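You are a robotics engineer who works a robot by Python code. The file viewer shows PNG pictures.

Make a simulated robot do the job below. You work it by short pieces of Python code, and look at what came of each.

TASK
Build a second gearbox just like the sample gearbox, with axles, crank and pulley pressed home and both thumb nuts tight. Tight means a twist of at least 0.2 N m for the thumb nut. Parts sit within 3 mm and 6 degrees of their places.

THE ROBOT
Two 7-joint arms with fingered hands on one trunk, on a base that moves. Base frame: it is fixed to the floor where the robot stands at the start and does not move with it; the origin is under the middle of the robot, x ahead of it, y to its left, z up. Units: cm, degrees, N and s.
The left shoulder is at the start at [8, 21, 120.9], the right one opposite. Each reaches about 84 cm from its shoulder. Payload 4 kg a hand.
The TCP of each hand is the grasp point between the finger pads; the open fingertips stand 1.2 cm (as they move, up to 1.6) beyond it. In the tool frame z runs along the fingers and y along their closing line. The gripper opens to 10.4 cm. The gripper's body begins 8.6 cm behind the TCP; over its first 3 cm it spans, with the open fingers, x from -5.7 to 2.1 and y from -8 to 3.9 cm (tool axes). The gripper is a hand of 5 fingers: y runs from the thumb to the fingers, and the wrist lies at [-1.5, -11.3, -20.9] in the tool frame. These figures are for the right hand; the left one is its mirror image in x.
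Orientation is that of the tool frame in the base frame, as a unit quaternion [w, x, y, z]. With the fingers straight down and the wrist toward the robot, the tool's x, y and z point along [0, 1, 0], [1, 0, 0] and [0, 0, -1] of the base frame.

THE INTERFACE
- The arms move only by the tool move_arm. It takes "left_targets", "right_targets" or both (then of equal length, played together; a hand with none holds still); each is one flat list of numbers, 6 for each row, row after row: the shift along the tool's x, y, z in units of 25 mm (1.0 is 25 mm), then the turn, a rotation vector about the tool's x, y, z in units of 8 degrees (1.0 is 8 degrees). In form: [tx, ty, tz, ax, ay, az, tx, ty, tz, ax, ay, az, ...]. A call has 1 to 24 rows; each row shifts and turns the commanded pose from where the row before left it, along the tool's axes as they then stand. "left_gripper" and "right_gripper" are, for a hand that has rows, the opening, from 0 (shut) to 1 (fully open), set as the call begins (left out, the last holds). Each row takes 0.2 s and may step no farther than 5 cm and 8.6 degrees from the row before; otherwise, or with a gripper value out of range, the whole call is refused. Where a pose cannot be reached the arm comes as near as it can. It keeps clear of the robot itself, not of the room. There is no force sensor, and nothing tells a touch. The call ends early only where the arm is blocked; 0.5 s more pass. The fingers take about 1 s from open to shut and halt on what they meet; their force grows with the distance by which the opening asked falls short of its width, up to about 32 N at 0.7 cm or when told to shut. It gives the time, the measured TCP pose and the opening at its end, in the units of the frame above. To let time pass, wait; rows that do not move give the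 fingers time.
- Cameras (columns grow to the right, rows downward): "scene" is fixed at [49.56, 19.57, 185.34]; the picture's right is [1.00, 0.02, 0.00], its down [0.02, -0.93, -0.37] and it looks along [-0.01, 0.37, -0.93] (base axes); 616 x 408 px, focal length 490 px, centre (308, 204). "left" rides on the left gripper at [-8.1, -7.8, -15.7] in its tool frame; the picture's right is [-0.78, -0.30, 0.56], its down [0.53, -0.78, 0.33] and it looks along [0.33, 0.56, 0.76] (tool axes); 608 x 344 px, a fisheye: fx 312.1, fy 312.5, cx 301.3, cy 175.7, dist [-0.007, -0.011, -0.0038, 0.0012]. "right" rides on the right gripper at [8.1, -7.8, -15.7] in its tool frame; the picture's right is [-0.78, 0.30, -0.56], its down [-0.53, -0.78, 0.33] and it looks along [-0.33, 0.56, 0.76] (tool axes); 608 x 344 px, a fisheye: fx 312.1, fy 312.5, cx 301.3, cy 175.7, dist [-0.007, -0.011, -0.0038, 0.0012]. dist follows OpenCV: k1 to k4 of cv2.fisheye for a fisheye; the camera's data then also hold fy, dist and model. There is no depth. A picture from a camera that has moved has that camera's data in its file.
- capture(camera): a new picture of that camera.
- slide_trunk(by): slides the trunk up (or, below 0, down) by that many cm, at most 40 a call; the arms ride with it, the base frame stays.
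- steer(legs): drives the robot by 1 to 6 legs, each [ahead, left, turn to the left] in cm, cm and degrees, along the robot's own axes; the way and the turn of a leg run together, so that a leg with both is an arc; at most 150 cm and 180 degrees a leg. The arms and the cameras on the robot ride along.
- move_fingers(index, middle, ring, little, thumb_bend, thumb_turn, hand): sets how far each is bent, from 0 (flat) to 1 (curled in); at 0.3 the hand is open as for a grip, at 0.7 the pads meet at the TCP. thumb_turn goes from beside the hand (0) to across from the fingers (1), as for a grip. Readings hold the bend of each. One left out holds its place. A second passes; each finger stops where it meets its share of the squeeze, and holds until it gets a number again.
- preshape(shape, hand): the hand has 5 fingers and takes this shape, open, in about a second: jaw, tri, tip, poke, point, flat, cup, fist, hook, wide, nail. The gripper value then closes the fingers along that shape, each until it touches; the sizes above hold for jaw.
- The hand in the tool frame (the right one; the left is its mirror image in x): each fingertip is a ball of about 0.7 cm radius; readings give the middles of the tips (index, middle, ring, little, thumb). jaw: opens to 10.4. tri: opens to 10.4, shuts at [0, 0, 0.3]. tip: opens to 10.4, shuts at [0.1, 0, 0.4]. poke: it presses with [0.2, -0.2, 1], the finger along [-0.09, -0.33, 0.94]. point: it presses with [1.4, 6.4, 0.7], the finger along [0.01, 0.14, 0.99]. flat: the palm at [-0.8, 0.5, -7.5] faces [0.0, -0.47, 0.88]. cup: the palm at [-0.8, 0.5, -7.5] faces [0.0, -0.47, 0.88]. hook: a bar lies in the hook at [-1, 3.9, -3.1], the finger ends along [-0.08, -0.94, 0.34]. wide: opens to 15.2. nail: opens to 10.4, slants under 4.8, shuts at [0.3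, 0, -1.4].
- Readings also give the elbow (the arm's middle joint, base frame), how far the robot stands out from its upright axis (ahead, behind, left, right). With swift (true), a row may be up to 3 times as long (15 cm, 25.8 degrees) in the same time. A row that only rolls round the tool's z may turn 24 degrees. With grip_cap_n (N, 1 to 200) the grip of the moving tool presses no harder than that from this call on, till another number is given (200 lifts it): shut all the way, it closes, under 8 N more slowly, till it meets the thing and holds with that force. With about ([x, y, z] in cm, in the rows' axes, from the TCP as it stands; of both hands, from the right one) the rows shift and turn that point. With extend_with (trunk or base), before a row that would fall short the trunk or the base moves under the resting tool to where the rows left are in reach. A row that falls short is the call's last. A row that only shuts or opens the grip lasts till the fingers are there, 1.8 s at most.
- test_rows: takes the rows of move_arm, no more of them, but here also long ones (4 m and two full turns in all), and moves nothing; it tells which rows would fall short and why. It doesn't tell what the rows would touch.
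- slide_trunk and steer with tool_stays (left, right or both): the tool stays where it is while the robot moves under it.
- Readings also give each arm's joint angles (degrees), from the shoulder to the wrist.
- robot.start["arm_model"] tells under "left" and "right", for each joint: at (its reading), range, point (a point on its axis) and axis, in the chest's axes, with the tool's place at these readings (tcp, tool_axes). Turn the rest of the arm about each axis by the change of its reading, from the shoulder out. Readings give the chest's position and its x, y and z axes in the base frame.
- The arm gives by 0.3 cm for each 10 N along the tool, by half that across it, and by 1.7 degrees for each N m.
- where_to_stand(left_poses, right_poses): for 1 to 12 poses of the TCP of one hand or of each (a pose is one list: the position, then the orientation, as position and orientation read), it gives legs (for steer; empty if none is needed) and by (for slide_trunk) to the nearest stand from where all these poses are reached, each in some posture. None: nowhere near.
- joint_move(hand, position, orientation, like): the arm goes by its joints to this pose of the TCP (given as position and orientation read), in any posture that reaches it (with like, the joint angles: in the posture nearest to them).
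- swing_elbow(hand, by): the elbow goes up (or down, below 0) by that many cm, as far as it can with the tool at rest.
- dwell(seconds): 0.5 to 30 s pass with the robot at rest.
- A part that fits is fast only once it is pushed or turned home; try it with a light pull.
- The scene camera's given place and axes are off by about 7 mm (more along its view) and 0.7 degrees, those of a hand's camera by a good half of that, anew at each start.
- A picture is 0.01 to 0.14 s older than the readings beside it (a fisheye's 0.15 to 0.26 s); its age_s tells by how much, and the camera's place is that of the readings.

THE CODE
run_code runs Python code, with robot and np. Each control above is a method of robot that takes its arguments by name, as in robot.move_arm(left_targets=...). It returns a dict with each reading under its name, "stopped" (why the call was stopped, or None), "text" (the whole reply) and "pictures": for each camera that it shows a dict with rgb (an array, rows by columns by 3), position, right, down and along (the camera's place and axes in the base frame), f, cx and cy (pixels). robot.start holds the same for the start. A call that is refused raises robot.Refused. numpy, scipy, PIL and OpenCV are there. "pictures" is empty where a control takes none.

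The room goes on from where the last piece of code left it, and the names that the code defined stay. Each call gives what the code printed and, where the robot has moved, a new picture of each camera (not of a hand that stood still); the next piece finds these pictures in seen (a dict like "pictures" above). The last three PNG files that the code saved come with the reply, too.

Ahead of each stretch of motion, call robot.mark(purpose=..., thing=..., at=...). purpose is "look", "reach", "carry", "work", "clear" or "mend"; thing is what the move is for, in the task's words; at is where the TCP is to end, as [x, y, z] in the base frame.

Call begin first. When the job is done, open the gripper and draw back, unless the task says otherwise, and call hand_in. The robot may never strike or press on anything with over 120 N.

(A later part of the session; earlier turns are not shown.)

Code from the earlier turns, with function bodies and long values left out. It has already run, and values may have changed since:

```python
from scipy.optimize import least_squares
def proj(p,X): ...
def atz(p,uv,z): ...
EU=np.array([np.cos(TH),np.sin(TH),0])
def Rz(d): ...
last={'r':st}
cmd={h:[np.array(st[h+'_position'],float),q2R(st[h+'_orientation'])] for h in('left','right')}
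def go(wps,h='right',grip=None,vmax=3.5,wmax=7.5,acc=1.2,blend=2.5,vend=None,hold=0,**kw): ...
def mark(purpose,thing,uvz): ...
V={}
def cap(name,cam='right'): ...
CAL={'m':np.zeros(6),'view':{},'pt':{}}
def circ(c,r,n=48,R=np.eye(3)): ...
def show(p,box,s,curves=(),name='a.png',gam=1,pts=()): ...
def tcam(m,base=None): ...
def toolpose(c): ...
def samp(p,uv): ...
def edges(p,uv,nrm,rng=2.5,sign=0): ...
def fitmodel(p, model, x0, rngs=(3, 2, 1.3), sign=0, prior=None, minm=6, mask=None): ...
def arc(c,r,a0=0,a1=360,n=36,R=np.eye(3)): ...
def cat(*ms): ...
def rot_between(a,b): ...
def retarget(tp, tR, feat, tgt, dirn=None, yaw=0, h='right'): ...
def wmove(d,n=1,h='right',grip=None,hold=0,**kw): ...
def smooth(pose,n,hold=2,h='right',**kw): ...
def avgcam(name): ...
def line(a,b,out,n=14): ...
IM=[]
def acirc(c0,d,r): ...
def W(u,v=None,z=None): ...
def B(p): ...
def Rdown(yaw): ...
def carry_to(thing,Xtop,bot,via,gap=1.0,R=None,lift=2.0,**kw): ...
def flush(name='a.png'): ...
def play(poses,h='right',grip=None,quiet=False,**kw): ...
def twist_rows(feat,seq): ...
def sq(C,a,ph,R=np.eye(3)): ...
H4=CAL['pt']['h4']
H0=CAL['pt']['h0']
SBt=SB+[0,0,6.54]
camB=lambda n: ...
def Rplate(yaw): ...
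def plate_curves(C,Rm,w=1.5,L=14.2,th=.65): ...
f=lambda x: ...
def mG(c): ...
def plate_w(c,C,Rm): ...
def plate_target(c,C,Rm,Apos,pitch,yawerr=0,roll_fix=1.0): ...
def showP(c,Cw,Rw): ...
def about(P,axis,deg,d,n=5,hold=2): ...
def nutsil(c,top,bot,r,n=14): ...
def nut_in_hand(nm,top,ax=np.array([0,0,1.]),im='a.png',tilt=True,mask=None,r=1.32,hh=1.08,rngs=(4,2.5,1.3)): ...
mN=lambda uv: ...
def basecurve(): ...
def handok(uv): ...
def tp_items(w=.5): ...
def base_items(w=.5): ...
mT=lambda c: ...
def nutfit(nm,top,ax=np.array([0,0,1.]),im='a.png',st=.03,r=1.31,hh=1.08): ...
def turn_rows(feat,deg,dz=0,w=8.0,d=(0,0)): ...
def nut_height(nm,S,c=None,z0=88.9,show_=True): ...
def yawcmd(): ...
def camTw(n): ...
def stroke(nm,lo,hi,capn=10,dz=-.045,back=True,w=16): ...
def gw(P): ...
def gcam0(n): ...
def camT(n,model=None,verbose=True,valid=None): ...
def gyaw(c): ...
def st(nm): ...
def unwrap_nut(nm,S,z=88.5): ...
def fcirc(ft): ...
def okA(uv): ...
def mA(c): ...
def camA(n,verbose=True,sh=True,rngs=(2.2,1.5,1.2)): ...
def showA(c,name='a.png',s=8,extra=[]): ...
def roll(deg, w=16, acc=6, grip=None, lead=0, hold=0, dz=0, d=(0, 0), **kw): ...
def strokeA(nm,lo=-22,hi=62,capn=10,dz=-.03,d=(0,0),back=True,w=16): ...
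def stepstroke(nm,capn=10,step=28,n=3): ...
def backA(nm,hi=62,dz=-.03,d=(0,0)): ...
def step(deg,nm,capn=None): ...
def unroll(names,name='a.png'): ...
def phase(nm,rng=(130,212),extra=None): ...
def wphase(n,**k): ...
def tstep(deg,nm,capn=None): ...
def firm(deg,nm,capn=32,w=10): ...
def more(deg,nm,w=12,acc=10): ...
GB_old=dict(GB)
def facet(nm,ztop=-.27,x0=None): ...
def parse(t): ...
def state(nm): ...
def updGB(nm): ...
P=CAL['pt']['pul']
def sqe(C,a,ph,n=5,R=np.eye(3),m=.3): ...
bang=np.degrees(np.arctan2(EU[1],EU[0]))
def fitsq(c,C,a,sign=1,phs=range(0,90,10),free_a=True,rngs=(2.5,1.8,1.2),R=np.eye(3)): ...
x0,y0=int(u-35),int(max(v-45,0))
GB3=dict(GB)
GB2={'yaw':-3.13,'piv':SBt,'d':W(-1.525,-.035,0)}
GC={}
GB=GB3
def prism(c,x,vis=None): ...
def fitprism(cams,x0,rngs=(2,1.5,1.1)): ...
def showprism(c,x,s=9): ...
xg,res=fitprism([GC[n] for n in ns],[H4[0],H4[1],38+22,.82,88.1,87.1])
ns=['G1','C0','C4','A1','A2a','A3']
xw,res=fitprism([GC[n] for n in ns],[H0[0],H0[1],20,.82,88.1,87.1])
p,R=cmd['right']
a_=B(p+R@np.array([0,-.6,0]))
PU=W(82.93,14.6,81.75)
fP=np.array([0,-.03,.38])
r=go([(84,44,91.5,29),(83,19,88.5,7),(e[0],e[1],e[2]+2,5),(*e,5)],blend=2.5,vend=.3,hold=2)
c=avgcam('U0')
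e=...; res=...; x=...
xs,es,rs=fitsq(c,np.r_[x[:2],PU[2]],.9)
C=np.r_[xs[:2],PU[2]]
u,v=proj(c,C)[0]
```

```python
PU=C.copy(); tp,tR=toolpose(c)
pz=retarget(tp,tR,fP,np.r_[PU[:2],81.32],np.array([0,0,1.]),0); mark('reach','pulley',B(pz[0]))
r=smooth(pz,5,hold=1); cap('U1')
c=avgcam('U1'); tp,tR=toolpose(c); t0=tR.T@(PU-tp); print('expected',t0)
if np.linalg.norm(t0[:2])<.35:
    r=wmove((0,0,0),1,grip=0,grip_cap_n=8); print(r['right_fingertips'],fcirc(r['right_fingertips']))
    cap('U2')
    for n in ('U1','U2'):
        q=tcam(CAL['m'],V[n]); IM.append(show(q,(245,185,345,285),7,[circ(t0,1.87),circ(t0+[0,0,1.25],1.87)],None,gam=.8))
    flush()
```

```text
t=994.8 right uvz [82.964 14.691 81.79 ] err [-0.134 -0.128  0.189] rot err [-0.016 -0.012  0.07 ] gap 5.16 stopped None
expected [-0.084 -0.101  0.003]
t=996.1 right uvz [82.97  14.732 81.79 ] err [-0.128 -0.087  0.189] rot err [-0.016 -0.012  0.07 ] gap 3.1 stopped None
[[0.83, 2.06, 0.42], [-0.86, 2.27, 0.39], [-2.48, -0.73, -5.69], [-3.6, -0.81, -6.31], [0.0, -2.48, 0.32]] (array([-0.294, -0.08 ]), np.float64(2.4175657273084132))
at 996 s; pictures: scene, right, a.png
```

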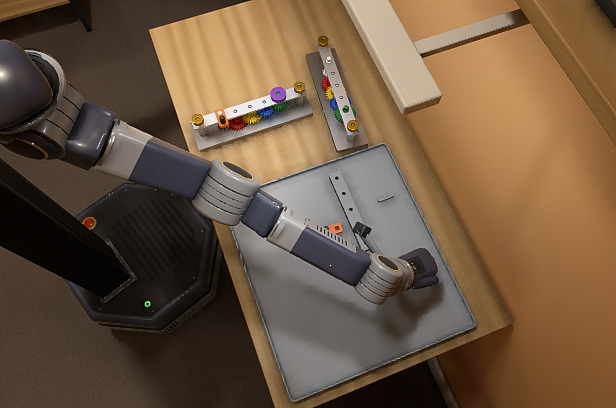

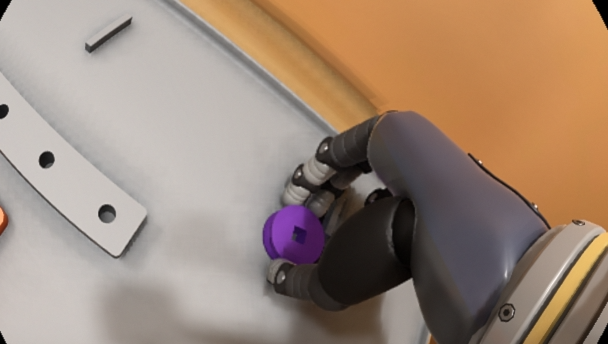

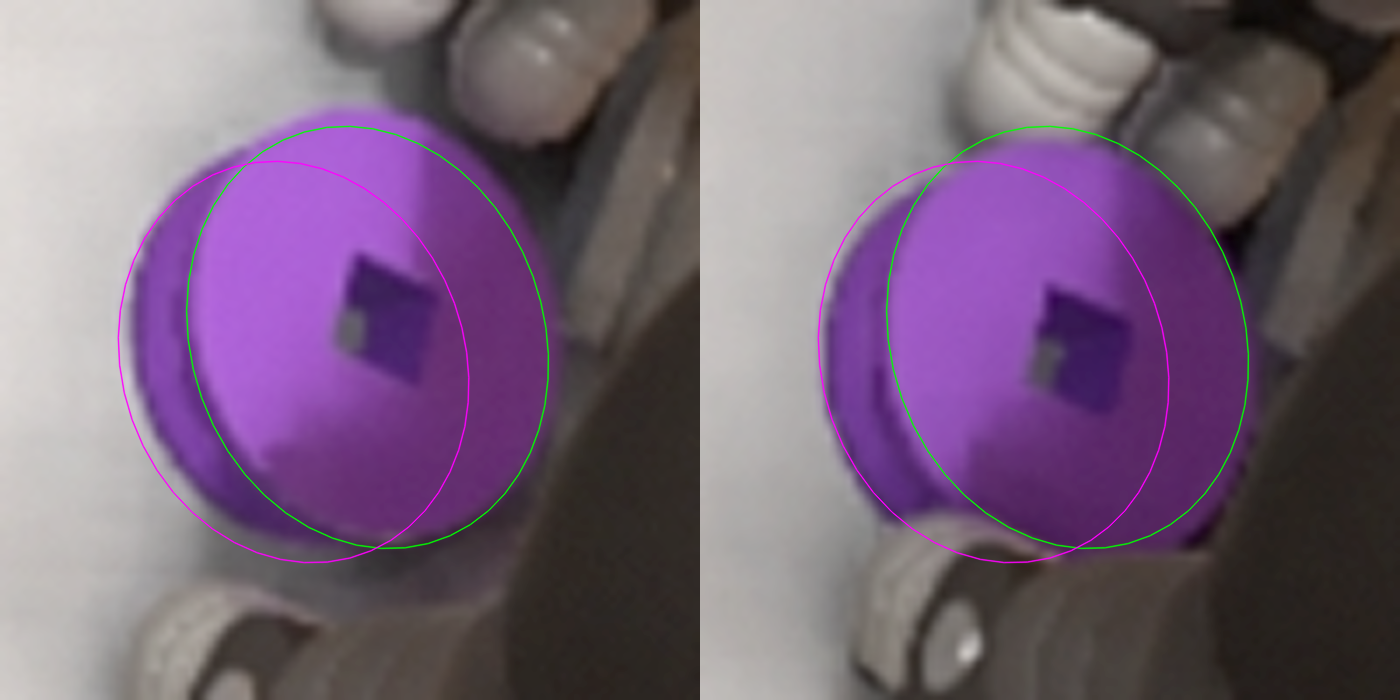

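```python
GS=np.r_[xg[:2],88.1]; GS[:2]=(GS[:2]+H4[:2])/2
top=np.array([-.2,-.15,-.03]); bot=top+[0,0,1.25]
carry_to('pulley',gw(GS),bot,[(83,20,89,8),(84.5,46,92.6,28)],gap=.65,R=Rdown(31),lift=2.0)
wmove((0,0,0),1,quiet=True)
cap('U3'); c=camT('U3'); tp,tR=toolpose(c)
q=tcam(CAL['m'],V['U3']); IM.append(show(q,(245,185,345,285),7,[circ(top,1.87),circ(bot,1.87)],None,gam=.8))
IM.append(show(c,(100,0,400,344),2,[circ(np.r_[SBt[:2],88.535],1.31),sq(GS,.87,xg[2])],None,pts=CAL['e'])); flush()
print(B(tp+tR@bot-GS),gyaw(c))
```

```text
t=1001.1 right uvz [84.745 54.923 90.16 ] err [ 0.084 -0.134  0.19 ] rot err [ 0.161  0.013 -0.305] gap 3.09 stopped None
[0.93, 1.94, 0.44] [0.11, -2.48, 0.32]
pnp U3 [-0.05   0.132 -0.037  0.239 -0.175 -0.358] med 0.18 n 138
[-0.132  0.067  0.798] 36.53067232498779
at 1002 s; pictures: scene, right, a.png
```

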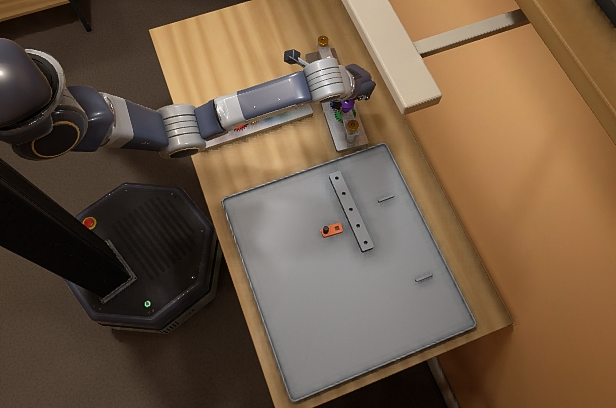

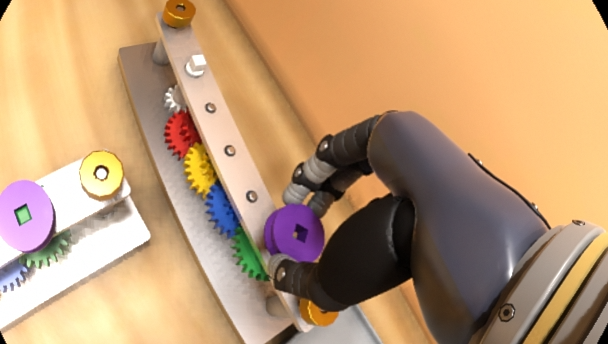

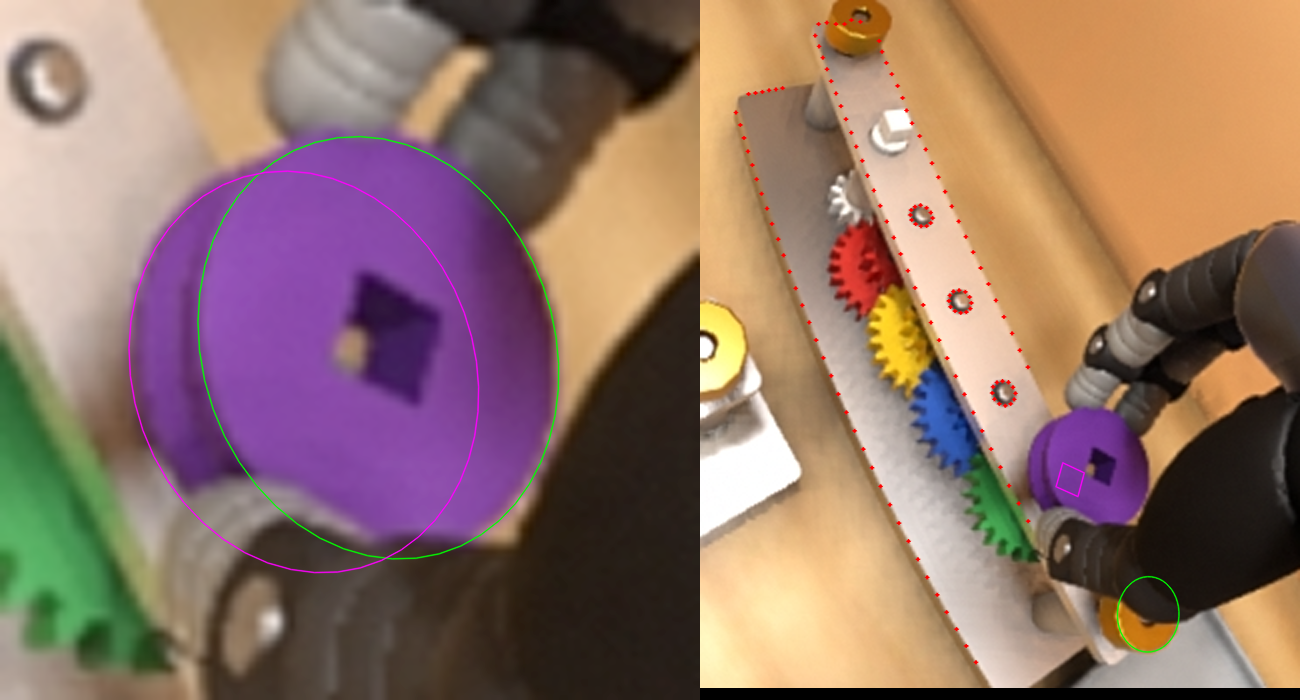

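```python
def pul_model(q,x,h=1.25,r=1.87,a=.92):
    top=np.array(x[:3]); ax=np.r_[x[3:5],1.]; ax/=np.linalg.norm(ax); R=rot_between(np.array([0,0,1.]),ax); bot=top+h*ax
    v=q['position']-bot; v-=ax*(v@ax); v/=np.linalg.norm(v); R2=np.c_[v,np.cross(ax,v),ax]
    return cat(arc(top,r,100,260,26,R2),arc(bot,r,-75,75,26,R2),sqe(top,a,x[5],5,R),arc(top,r,-60,60,12,R2)),top,bot,R
def pulfit(nm,x0,sz=.1,stl=.05,h=1.25,im=None,fit_h=False):
    q=tcam(CAL['m'],V[nm]); x0=np.array(x0,float)
    m=lambda uv:~((uv[:,1]>251+np.clip(uv[:,0]-285,0,12)*.7)|((uv[:,0]>318)&(uv[:,1]>247)))
    if fit_h:
        x,e,res=fitmodel(q,lambda x:pul_model(q,x[:6],x[6],x[7])[0],np.r_[x0,h,1.87],sign=0,rngs=(4,2.5,1.5,1.1),mask=m,prior=lambda x:np.r_[(x[2]-x0[2])/sz,(x[3:5]-x0[3:5])/stl]); h=x[6]; r_=x[7]
    else:
        x,e,res=fitmodel(q,lambda x:pul_model(q,x,h,PR['r'])[0],x0,sign=0,rngs=(3,2,1.3,1.1),mask=m,prior=lambda x:np.r_[(x[2]-x0[2])/sz,(x[3:5]-x0[3:5])/stl]); r_=PR['r']
    _,top,bot,R=pul_model(q,x[:6],h); print(nm,x,'res %.2f n %d'%(res,len(e)),'tilt',np.degrees(x[3:5]))
    IM.append(show(q,(250,190,335,275),8,[acirc(top,R[:,2],r_),acirc(bot,R[:,2],r_),sq(top,.92,x[5],R),sq(bot,.92,x[5],R)],None,gam=.7,pts=e))
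    return x,top,bot,R
PR={'r':1.87}
x1,_,_,_=pulfit('U1',[-.15,0,.0,0,0,-5.6],sz=.01,stl=.001,fit_h=True); PR['r']=x1[7]; PR['h']=x1[6]
x3,top,bot,Rp=pulfit('U3',[-.15,-.1,-.1,0,0,x1[5]],h=PR['h'],sz=.15,stl=.08)
flush()
```

```text
U1 [-0.116  0.069  0.    -0.    -0.    -5.259  1.181  1.904] res 0.08 n 68 tilt [-0.001 -0.   ]
U3 [-0.211 -0.081  0.001  0.037 -0.004 -2.267] res 0.14 n 66 tilt [ 2.136 -0.25 ]
at 1002 s; pictures: a.png
```

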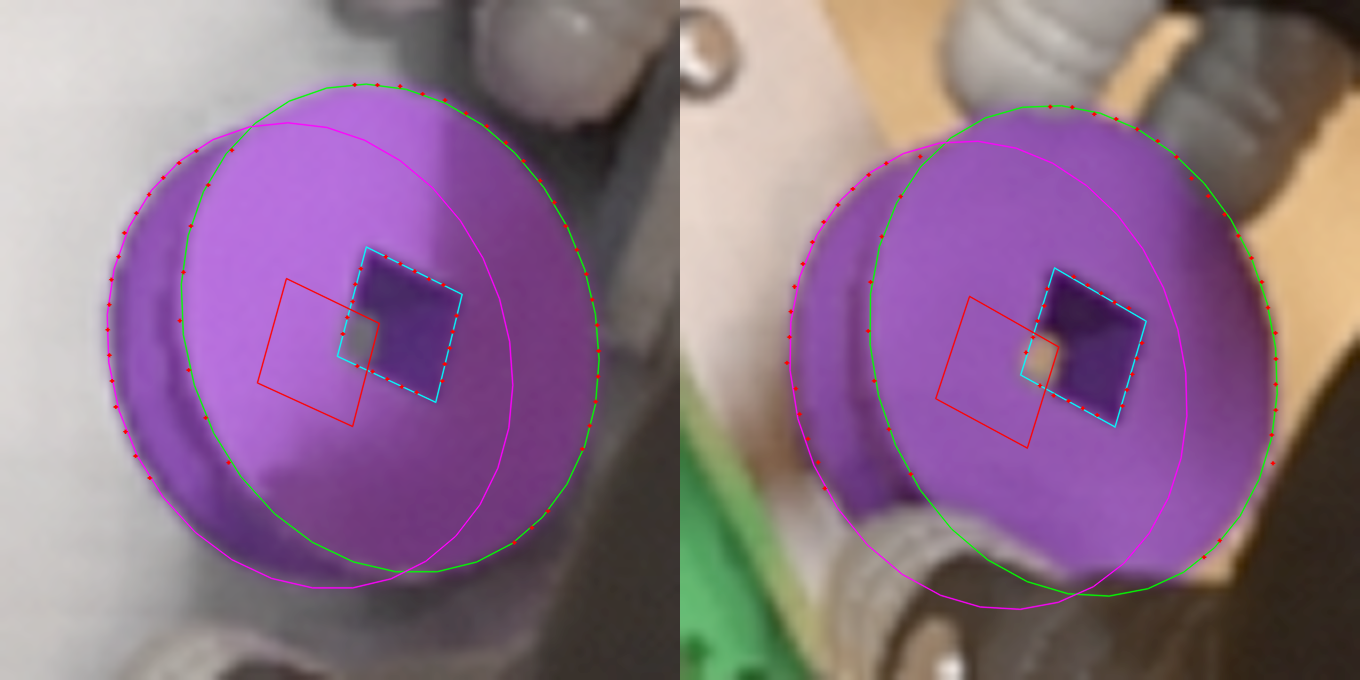

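```python
def holeang(tR,Rp,ph):
    d=B(tR@Rp@np.array([np.cos(np.radians(ph)),np.sin(np.radians(ph)),0])); return np.degrees(np.arctan2(d[1],d[0]))
wrap=lambda a:(a+45)%90-45
dy=wrap(xg[2]-22-holeang(tR,Rp,x3[5])); print('turn',dy)
dirn=np.array([.03,-.003,1.])
pz=retarget(tp,tR,bot,GS+[0,0,.15],dirn/np.linalg.norm(dirn),dy); mark('carry','pulley',B(pz[0])); smooth(pz,4,hold=2)
cap('U4'); c=camT('U4'); tp,tR=toolpose(c); x4,top,bot,Rp=pulfit('U4',x3,h=PR['h'],sz=.05,stl=.03)
d=B(tR@Rp[:,2]); print('off',B(tp+tR@bot-GS),'tilt',np.degrees(d[:2]),'ang',wrap(holeang(tR,Rp,x4[5])-(xg[2]-22)))
flush()
```

```text
turn 2.9535648118303612
t=1002.8 right uvz [84.706 54.745 89.42 ] err [-0.01  -0.199  0.142] rot err [ 0.304 -0.261 -0.137] gap 3.04 stopped None
pnp U4 [-0.021  0.125  0.02   0.236 -0.156 -0.422] med 0.15 n 131
U4 [-0.264 -0.103  0.003  0.033 -0.004 -4.221] res 0.15 n 63 tilt [ 1.891 -0.246]
off [ 0.031 -0.142  0.137] tilt [0.042 0.156] ang 2.145131690976882
at 1003 s; pictures: scene, right, a.png
```

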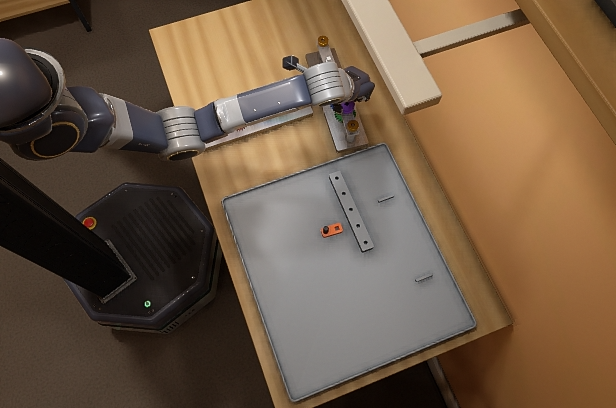

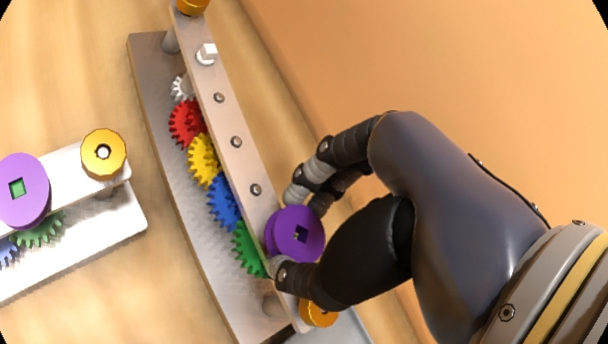

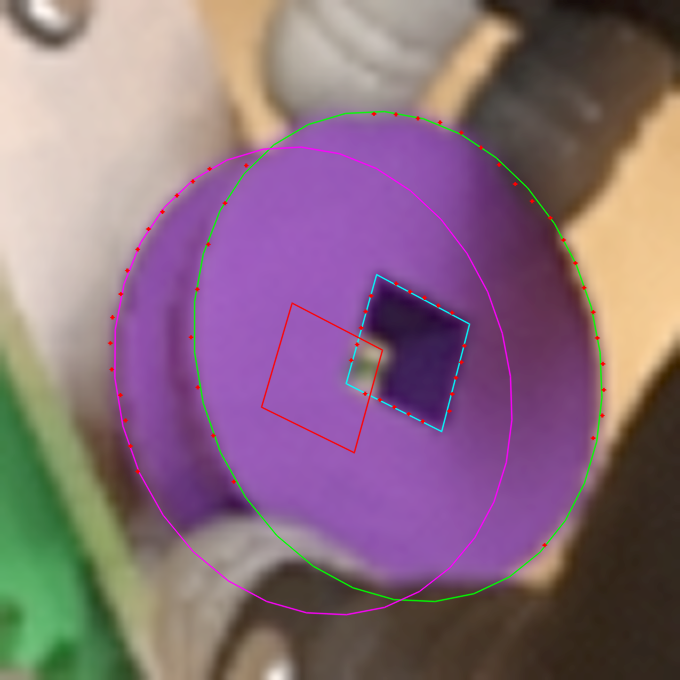

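```python
Wb=tp+tR@bot
show(c,(285,220,315,250),28,[sq(GS,.87,xg[2]),(tp+sq(bot,.92,x4[5],Rp)@tR.T,3),(tp+sq(top,.92,x4[5],Rp)@tR.T,2)],'a.png',gam=.6); print(last['r']['right_fingertips'],fcirc(last['r']['right_fingertips']))
```

```text
[[0.93, 1.94, 0.44], [-0.9, 2.26, 0.4], [-2.54, -0.37, -6.64], [-3.71, -0.5, -7.08], [-0.07, -2.55, 0.32]] (array([-0.374, -0.126]), np.float64(2.443130430227636))
at 1003 s; pictures: a.png
```

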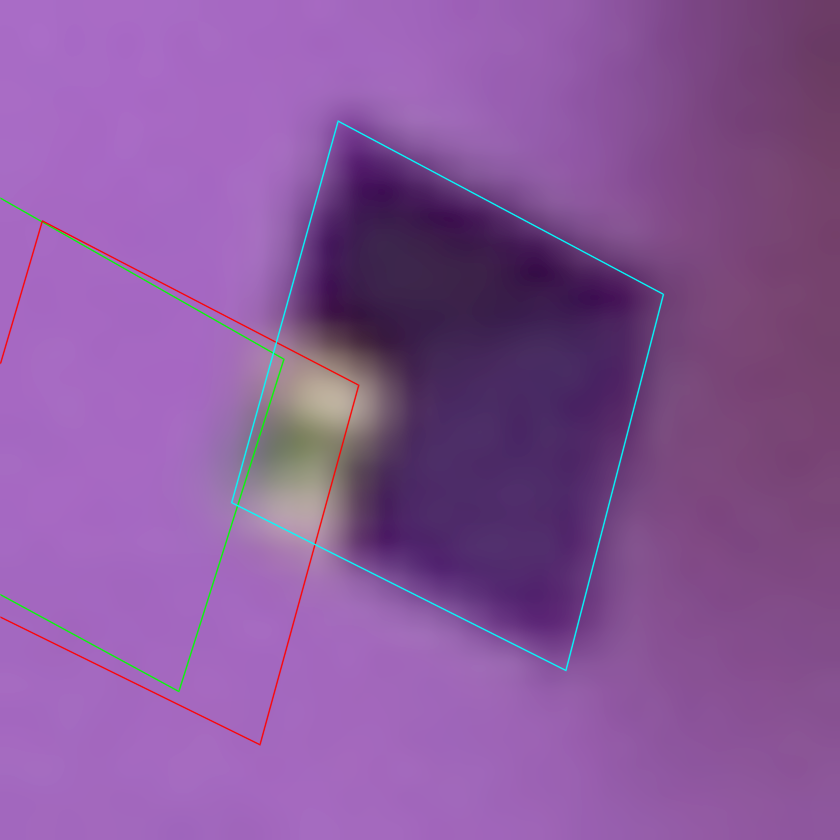

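```python
dd=B(Rz(GB['yaw'])@W(-.03,.16,0))
ps=twist_rows(bot,[(-1.4,dd[0]*.7,dd[1]*.7,0),(-2,dd[0],dd[1],-.06),(-2,dd[0],dd[1],-.22),(-2,dd[0],dd[1],-.42),(-2,dd[0],dd[1],-.55),(-2,dd[0],dd[1],-.55),(-2,dd[0],dd[1],-.55)])
mark('carry','pulley',B(ps[-1][0])); r=play(ps); print(r['right_fingertips'])
cap('U5'); c=camT('U5'); tp,tR=toolpose(c); x5,top,bot,Rp=pulfit('U5',x4,h=PR['h'],sz=.15,stl=.1)
d=B(tR@Rp[:,2]); print('off',B(tp+tR@bot-GS),'tilt',np.degrees(d[:2]),'ang',wrap(holeang(tR,Rp,x5[5])-(xg[2]-22)))
IM.append(show(c,(285,220,315,250),22,[sq(GS,.87,xg[2]),(tp+sq(bot,.92,x5[5],Rp)@tR.T,3),(tp+sq(top,.92,x5[5],Rp)@tR.T,2)],None,gam=.6)); flush()
```

```text
t=1004.5 right uvz [84.751 55.072 89.2  ] err [ 0.041 -0.036  0.472] rot err [ 0.158 -0.309 -0.311] gap 3.04 stopped None
[[0.93, 1.87, 0.44], [-0.79, 2.08, 0.31], [-2.54, -0.37, -6.64], [-3.71, -0.5, -7.08], [-0.07, -2.55, 0.32]]
pnp U5 [ 0.018  0.257 -0.003  0.255 -0.079 -0.417] med 0.22 n 128
U5 [-0.229 -0.111 -0.029 -0.019  0.007 -4.786] res 0.15 n 64 tilt [-1.094  0.403]
off [ 0.023  0.034 -0.103] tilt [ 2.584 -1.842] ang 0.5419292717729149
at 1004 s; pictures: scene, a.png
```

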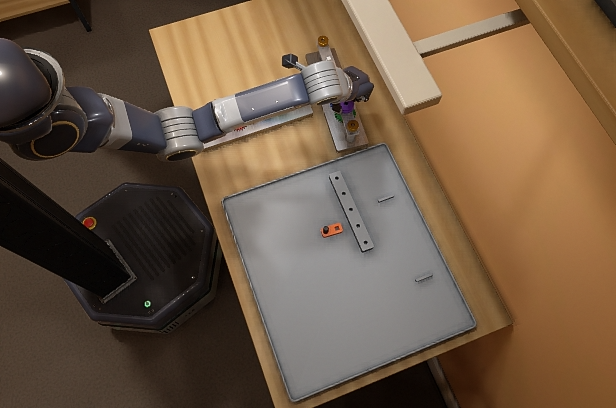

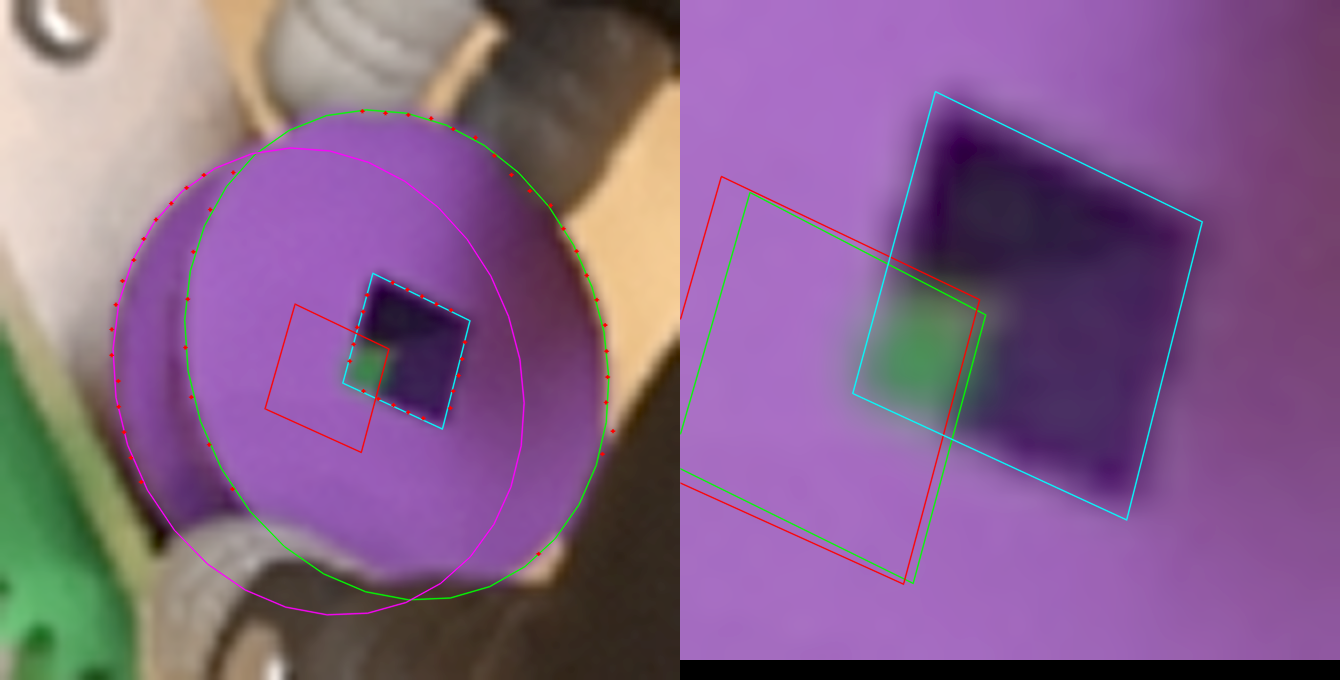

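```python
dd=B(Rz(GB['yaw'])@W(.11,-.13,0))
ps=twist_rows(bot,[(0,dd[0]*a,dd[1]*a,z) for a,z in ((.15,.1),(.4,.12),(.7,.1),(1,.03),(1,-.05),(1,-.05),(1,-.05))])
mark('work','pulley',B(ps[-1][0])); r=play(ps); print(r['right_fingertips'])
def pulstate(nm,x):
    cap(nm); c=camT(nm,verbose=False); tp,tR=toolpose(c); x,top,bot,Rp=pulfit(nm,x,h=PR['h'],sz=.15,stl=.1)
    d=B(tR@Rp[:,2]); print('off',B(tp+tR@bot-GS),'tilt',np.degrees(d[:2]),'ang',wrap(holeang(tR,Rp,x[5])-(xg[2]-22)),'tcp',B(tp-GS))
    IM.append(show(c,(285,220,315,250),22,[sq(GS,.87,xg[2]),(tp+sq(bot,.92,x[5],Rp)@tR.T,3),(tp+sq(top,.92,x[5],Rp)@tR.T,2)],None,gam=.6)); flush()
    return c,tp,tR,x,top,bot,Rp
c,tp,tR,x6,top,bot,Rp=pulstate('U6',x5)
```

```text
t=1005.9 right uvz [84.856 54.77  88.87 ] err [ 0.048 -0.198  0.192] rot err [ 0.069 -0.234 -0.204] gap 3.03 stopped None
[[0.89, 1.99, 0.41], [-0.79, 2.08, 0.31], [-2.54, -0.37, -6.64], [-3.71, -0.5, -7.08], [0.1, -2.55, 0.23]]
U6 [-0.142 -0.142 -0.032 -0.008 -0.001 -2.646] res 0.14 n 65 tilt [-0.479 -0.045]
off [ 0.04  -0.064 -0.459] tilt [ 1.606 -1.668] ang -1.478746531290824 tcp [0.033 0.169 0.685]
at 1006 s; pictures: scene, right, a.png
```

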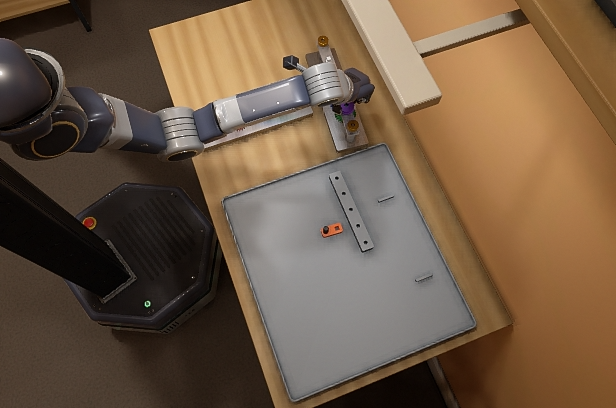

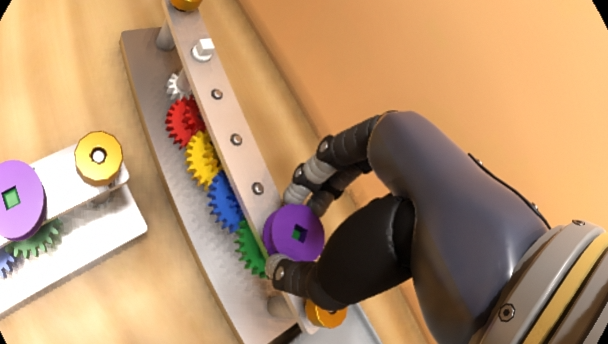

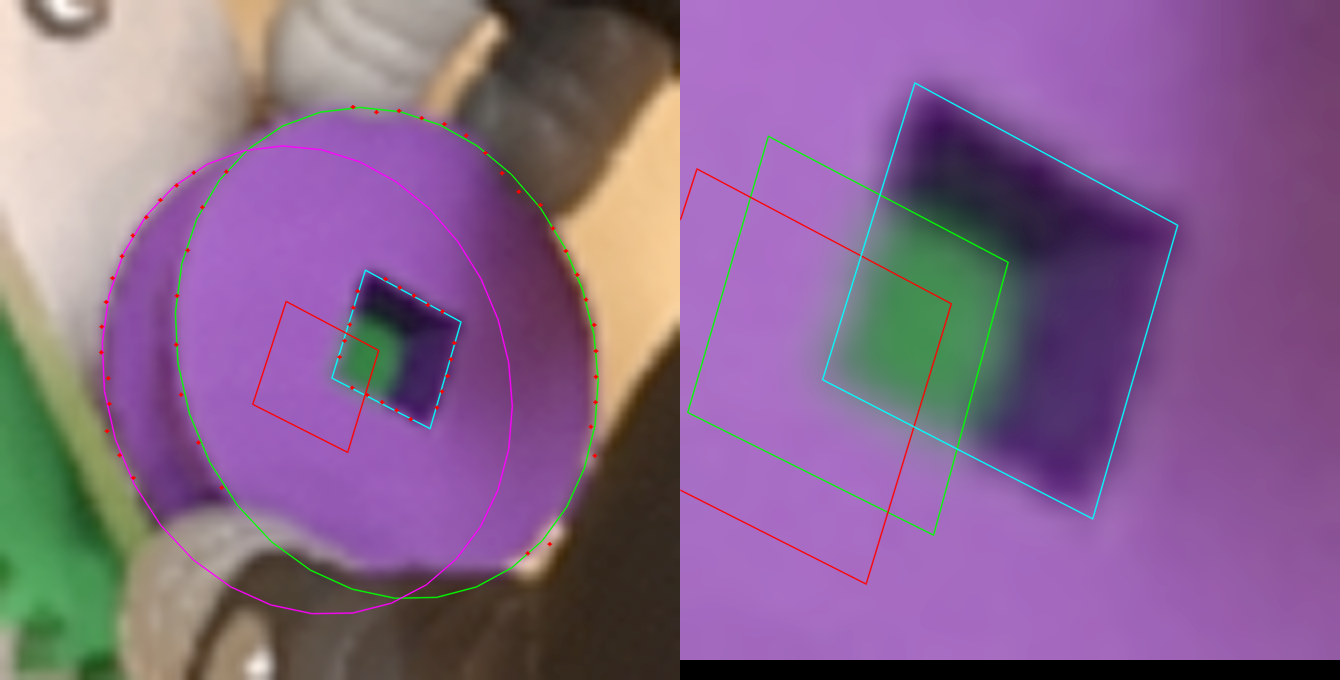

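```python
p0,R0=cmd['right']; mark('carry','pulley',B(p0-[0,0,.7]))
r=play([(p0+W(0,.03,-.7*b),R0) for b in (.2,.5,.8,1,1,1)]); print(r['right_fingertips'])
c,tp,tR,x7,top,bot,Rp=pulstate('U7',x6)
```

```text
t=1007.2 right uvz [84.849 54.86  88.49 ] err [ 0.041 -0.139  0.512] rot err [ 0.069 -0.234 -0.204] gap 2.98 stopped None
[[0.89, 1.99, 0.41], [-0.79, 2.08, 0.31], [-2.54, -0.37, -6.64], [-3.71, -0.5, -7.08], [0.12, -2.54, 0.23]]
U7 [-0.199 -0.128 -0.025  0.006  0.01  -3.264] res 0.12 n 64 tilt [0.366 0.577]
off [ 0.05  -0.082 -0.861] tilt [ 1.597 -0.638] ang -0.7893145074256154 tcp [-0.003  0.166  0.289]
at 1007 s; pictures: scene, right, a.png
```

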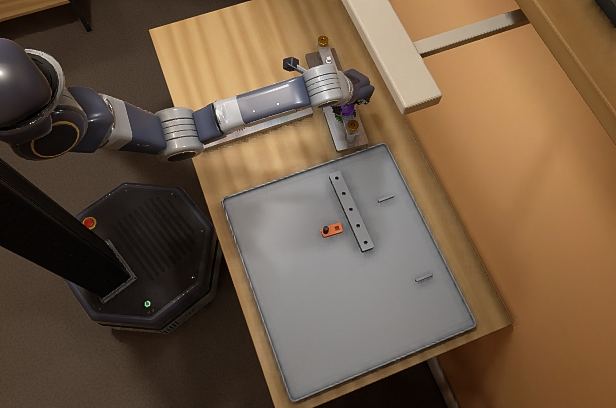

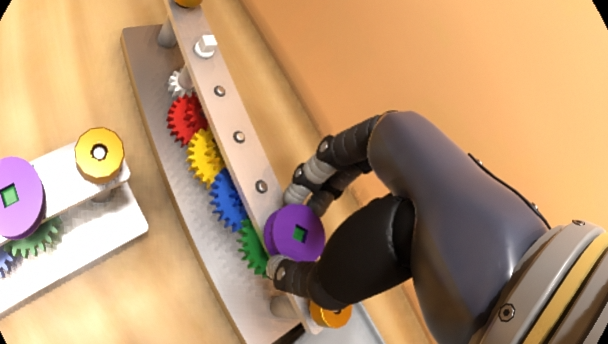

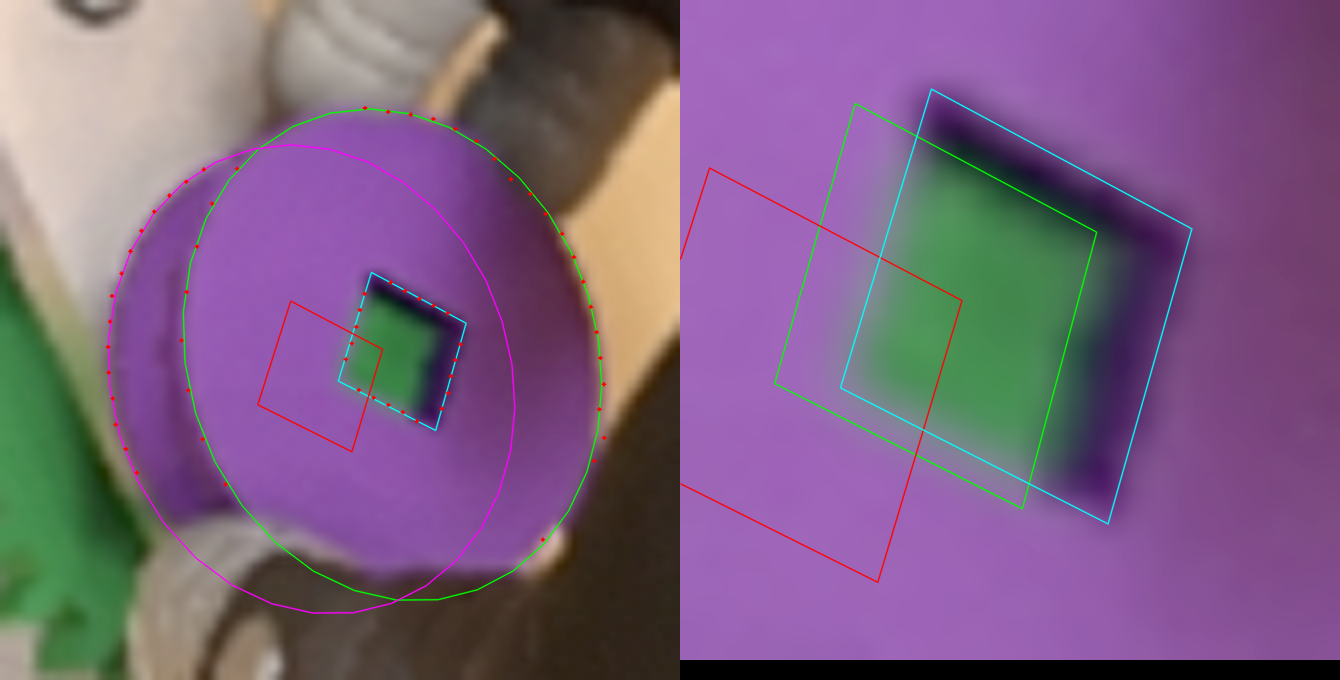

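```python
p0,R0=cmd['right']; mark('work','pulley',B(p0-[0,0,.9]))
r=play([(p0+W(0,0,-.9*b),R0) for b in (0,.1,.35,.65,.9,1,1,1)],grip=0,grip_cap_n=18); print(r['right_fingertips'])
c,tp,tR,x8,top,bot,Rp=pulstate('U8',x7)
```

```text
t=1008.9 right uvz [84.736 54.873 88.22 ] err [-0.072 -0.125  1.142] rot err [ 0.085 -0.397 -0.311] gap 2.93 stopped None
[[0.96, 1.78, 0.42], [-0.87, 2.16, 0.29], [-2.61, -0.46, -6.61], [-3.71, -0.5, -7.08], [0.12, -2.54, 0.23]]
U8 [-0.284 -0.108 -0.074  0.036  0.018 -3.123] res 0.15 n 63 tilt [2.073 1.035]
off [ 0.139  0.022 -1.049] tilt [1.331 1.056] ang -1.1410229761218034 tcp [0.028 0.29  0.049]
at 1009 s; pictures: scene, a.png
```

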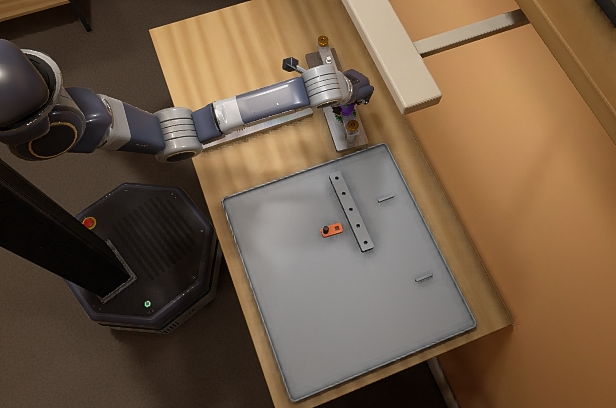

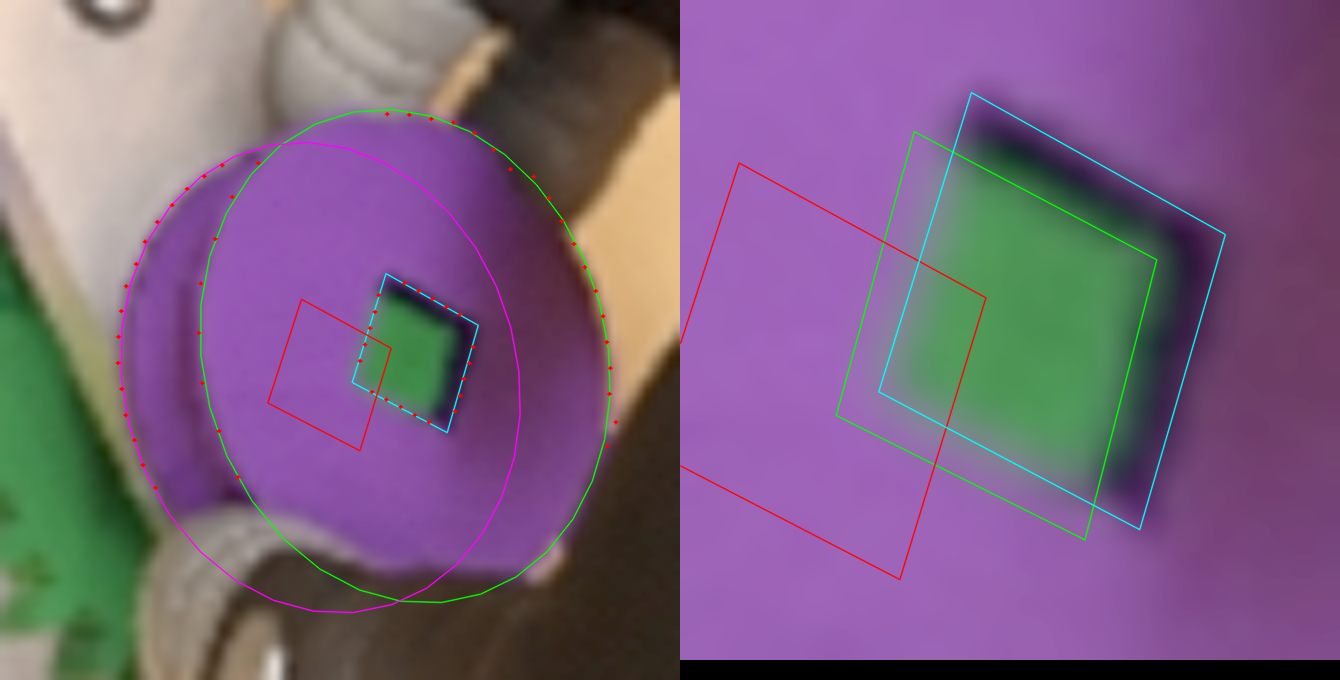

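```python
def recess(c,C0,r=1.9,name=None,col='g'):
    xs,es,rs=fitsq(c,C0,.92,sign=0,free_a=False,rngs=(3,2,1.2),phs=range(0,90,15))
    C=np.r_[xs[:2],C0[2]]
    # profile across the two far walls
    K=sq(C,.92,xs[2]); out=[]
    for i in range(4):
        mid=(K[i]+K[i+1])/2; o=(mid-C)/np.linalg.norm(mid-C)
        vv=mid-c['position']
        if vv@o<0.15*np.linalg.norm(vv): continue
        ds=np.arange(-.3,.9,.01); prof=0
        for t in (-.1,0,.1):
            Pp=mid+(K[i+1]-K[i])*t-np.outer(ds,[0,0,1]); uv=proj(c,Pp); prof=prof+samp(c,uv[None])[0]/3
        lum=prof.sum(1); k=lum.argmin(); hi0=lum[:k+1].max(); hi1=lum[k:].max()
        a=np.interp(-(hi0+lum[k])/2,-np.minimum.accumulate(lum[:k+1]),ds[:k+1]); b=np.interp((hi1+lum[k])/2,np.maximum.accumulate(lum[k:]),ds[k:])
        out.append((round(vv@o/abs(vv[2]),2),round(a,3),round(b,3),round(b-a,3)))
    u,v=proj(c,C)[0]; IM.append(show(c,(u-16,v-16,u+16,v+16),12,[sq(C,.92,xs[2])],None,gam=.8)); print(name,B(C),out)
    return C
SP=CAL['pt']['spul']; print(B(SP))
for n in ('C0','C1','C5','U3','U4'):
    c=avgcam(n); u,v=proj(c,np.r_[SP[:2],88.4])[0]
    a=c['rgb'][int(v)-14:int(v)+14,max(int(u)-14,0):int(u)+14].astype(float); g=np.clip(a[...,1]-(a[...,0]+a[...,2])/2-15,0,None); yy,xx=np.mgrid[:g.shape[0],:g.shape[1]]
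    uv=((xx*g).sum()/g.sum()+max(int(u)-14,0),(yy*g).sum()/g.sum()+int(v)-14)
    recess(c,atz(c,uv,88.3),name=n)
flush('a.png')
for n,z in (('U7',88.42),('U8',88.27)):
    c=camT(n,verbose=False); recess(c,atz(c,(299.5,234),z),name=n)
flush('b.png')
```

```text
[71.049 63.416 88.427]
C0 [71.004 63.789 88.3  ] [(np.float64(0.94), np.float64(-0.001), np.float64(0.328), np.float64(0.329)), (np.float64(0.27), np.float64(-0.073), np.float64(0.474), np.float64(0.547))]
C1 [71.016 63.644 88.3  ] [(np.float64(1.05), np.float64(0.007), np.float64(0.313), np.float64(0.306)), (np.float64(0.3), np.float64(-0.035), np.float64(0.441), np.float64(0.476))]
Traceback (most recent call last):
  File "code393", line 23, in <module>
    recess(c,atz(c,uv,88.3),name=n)
    ~~~~~~^^^^^^^^^^^^^^^^^^^^^^^^^
  File "code393", line 2, in recess
    xs,es,rs=fitsq(c,C0,.92,sign=0,free_a=False,rngs=(3,2,1.2),phs=range(0,90,15))
             ~~~~~^^^^^^^^^^^^^^^^^^^^^^^^^^^^^^^^^^^^^^^^^^^^^^^^^^^^^^^^^^^^^^^^
  File "code381", line 10, in fitsq
    x,e,res=fitmodel(c,lambda x:sqe(np.r_[x[:2],C[2]],x[3],x[2],R=R),[C[0],C[1],ph,a],sign=sign,rngs=rngs,prior=lambda x:np.r_[(x[3]-a)/(.05 if free_a else .002)])
            ~~~~~~~~^^^^^^^^^^^^^^^^^^^^^^^^^^^^^^^^^^^^^^^^^^^^^^^^^^^^^^^^^^^^^^^^^^^^^^^^^^^^^^^^^^^^^^^^^^^^^^^^^^^^^^^^^^^^^^^^^^^^^^^^^^^^^^^^^^^^^^^^^^^^^^^
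  File "code28", line 26, in fitmodel
    s=least_squares(f,x,loss='cauchy',f_scale=.4); x=s.x
ValueError: Initial guess is outside of provided bounds
at 1009 s; pictures: none, as the robot has not moved
```

```python
IM.clear()
for n in ('C0','C1','U3','U4','U8'):
  try:
    c=avgcam(n); u,v=proj(c,np.r_[SP[:2],88.4])[0]; u0=max(int(u)-14,0); v0=max(int(v)-14,0)
    a=c['rgb'][v0:int(v)+14,u0:int(u)+14].astype(float); g=np.clip(a[...,1]-(a[...,0]+a[...,2])/2-15,0,None); yy,xx=np.mgrid[:g.shape[0],:g.shape[1]]
    uv=((xx*g).sum()/g.sum()+u0,(yy*g).sum()/g.sum()+v0)
    recess(c,atz(c,uv,88.3),name=n)
  except Exception as ex: print(n,ex)
flush('a.png')
for n,z in (('U7',88.42),('U8',88.27)):
    c=camT(n,verbose=False); recess(c,atz(c,(300,234),z),name=n)
flush('b.png')
```

```text
C0 [71.004 63.789 88.3  ] [(np.float64(0.94), np.float64(-0.001), np.float64(0.328), np.float64(0.329)), (np.float64(0.27), np.float64(-0.073), np.float64(0.474), np.float64(0.547))]
C1 [71.016 63.644 88.3  ] [(np.float64(1.05), np.float64(0.007), np.float64(0.313), np.float64(0.306)), (np.float64(0.3), np.float64(-0.035), np.float64(0.441), np.float64(0.476))]
U3 [71.141 63.479 88.3  ] [(np.float64(0.35), np.float64(-0.047), np.float64(0.524), np.float64(0.571)), (np.float64(0.21), np.float64(-0.027), np.float64(0.678), np.float64(0.705))]
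U4 [71.063 63.527 88.3  ] [(np.float64(0.41), np.float64(-0.04), np.float64(0.488), np.float64(0.528)), (np.float64(0.19), np.float64(-0.048), np.float64(0.717), np.float64(0.766))]
U8 [70.959 63.491 88.3  ] [(np.float64(0.4), np.float64(-0.038), np.float64(0.499), np.float64(0.537)), (np.float64(0.22), np.float64(-0.3), np.float64(0.617), np.float64(0.917))]
U7 [86.952 55.311 88.42 ] [(np.float64(0.62), np.float64(0.006), np.float64(0.499), np.float64(0.494)), (np.float64(0.5), np.float64(0.021), np.float64(0.539), np.float64(0.518))]
U8 [87.024 55.387 88.27 ] [(np.float64(0.64), np.float64(-0.023), np.float64(0.348), np.float64(0.371)), (np.float64(0.51), np.float64(0.009), np.float64(0.484), np.float64(0.475))]
at 1009 s; pictures: a.png, b.png
```

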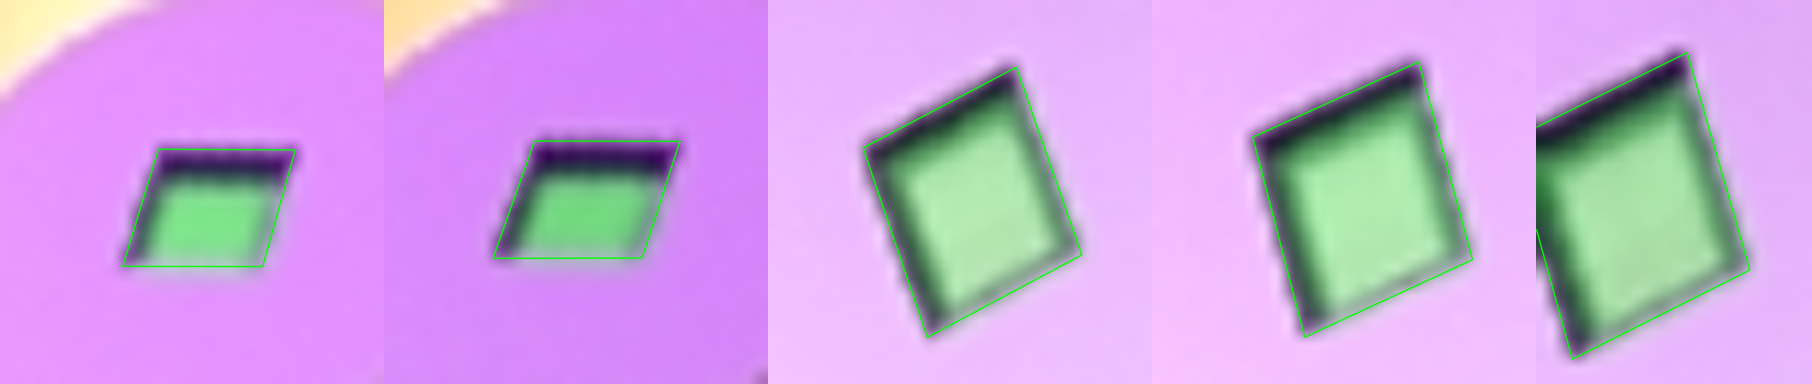

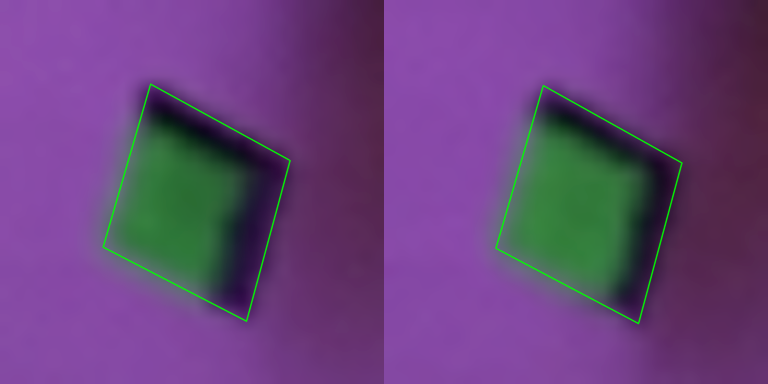

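```python
p0,R0=cmd['right']; mark('work','pulley',B(p0+[0,0,1.6]))
r=play([(p0+W(0,0,z),R0) for z in (-.15,-.3,-.3,-.3,0,.5,.9,.97)])
cap('U9'); print(r['right_fingertips'])
p0,R0=cmd['right']
r=play([(p0+W(0,0,z),R0) for z in (0,0,0,.15,.35,.55,.6,.6,.6)],grip=0,grip_cap_n=1.5); print(r['right_fingertips'])
c,tp,tR,x9,top,bot,Rp=pulstate('U10',np.r_[x8[0]+.1,x8[1]-.1,x8[2]+.3,0.02,0,x8[5]])
recess(c,tp+tR@top,name='U10'); flush('b.png')
```

```text
t=1010.6 right uvz [84.703 54.951 88.22 ] err [-0.105 -0.047  0.172] rot err [ 0.129  0.015 -0.207] gap 2.81 stopped None
[[1.03, 1.8, 0.28], [-0.86, 2.08, 0.47], [-2.61, -0.46, -6.61], [-3.71, -0.5, -7.08], [0.12, -2.54, 0.23]]
t=1012.5 right uvz [84.894 54.809 88.88 ] err [ 0.085 -0.189  0.232] rot err [ 0.217 -0.059 -0.205] gap 2.92 stopped None
[[0.92, 1.98, 0.4], [-0.87, 2.27, 0.4], [-2.56, -0.74, -5.9], [-3.63, -0.75, -6.53], [0.09, -2.62, 0.32]]
U10 [-0.312 -0.09   0.169  0.039  0.006 -3.966] res 0.13 n 63 tilt [2.233 0.316]
off [ 0.101 -0.055 -0.676] tilt [0.214 0.733] ang -0.19101732613705735 tcp [-0.026  0.235  0.664]
U10 [87.031 55.304 88.605] [(np.float64(0.63), np.float64(-0.001), np.float64(0.418), np.float64(0.419)), (np.float64(0.49), np.float64(-0.016), np.float64(0.481), np.float64(0.497))]
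at 1013 s; pictures: scene, right, a.png, b.png
```

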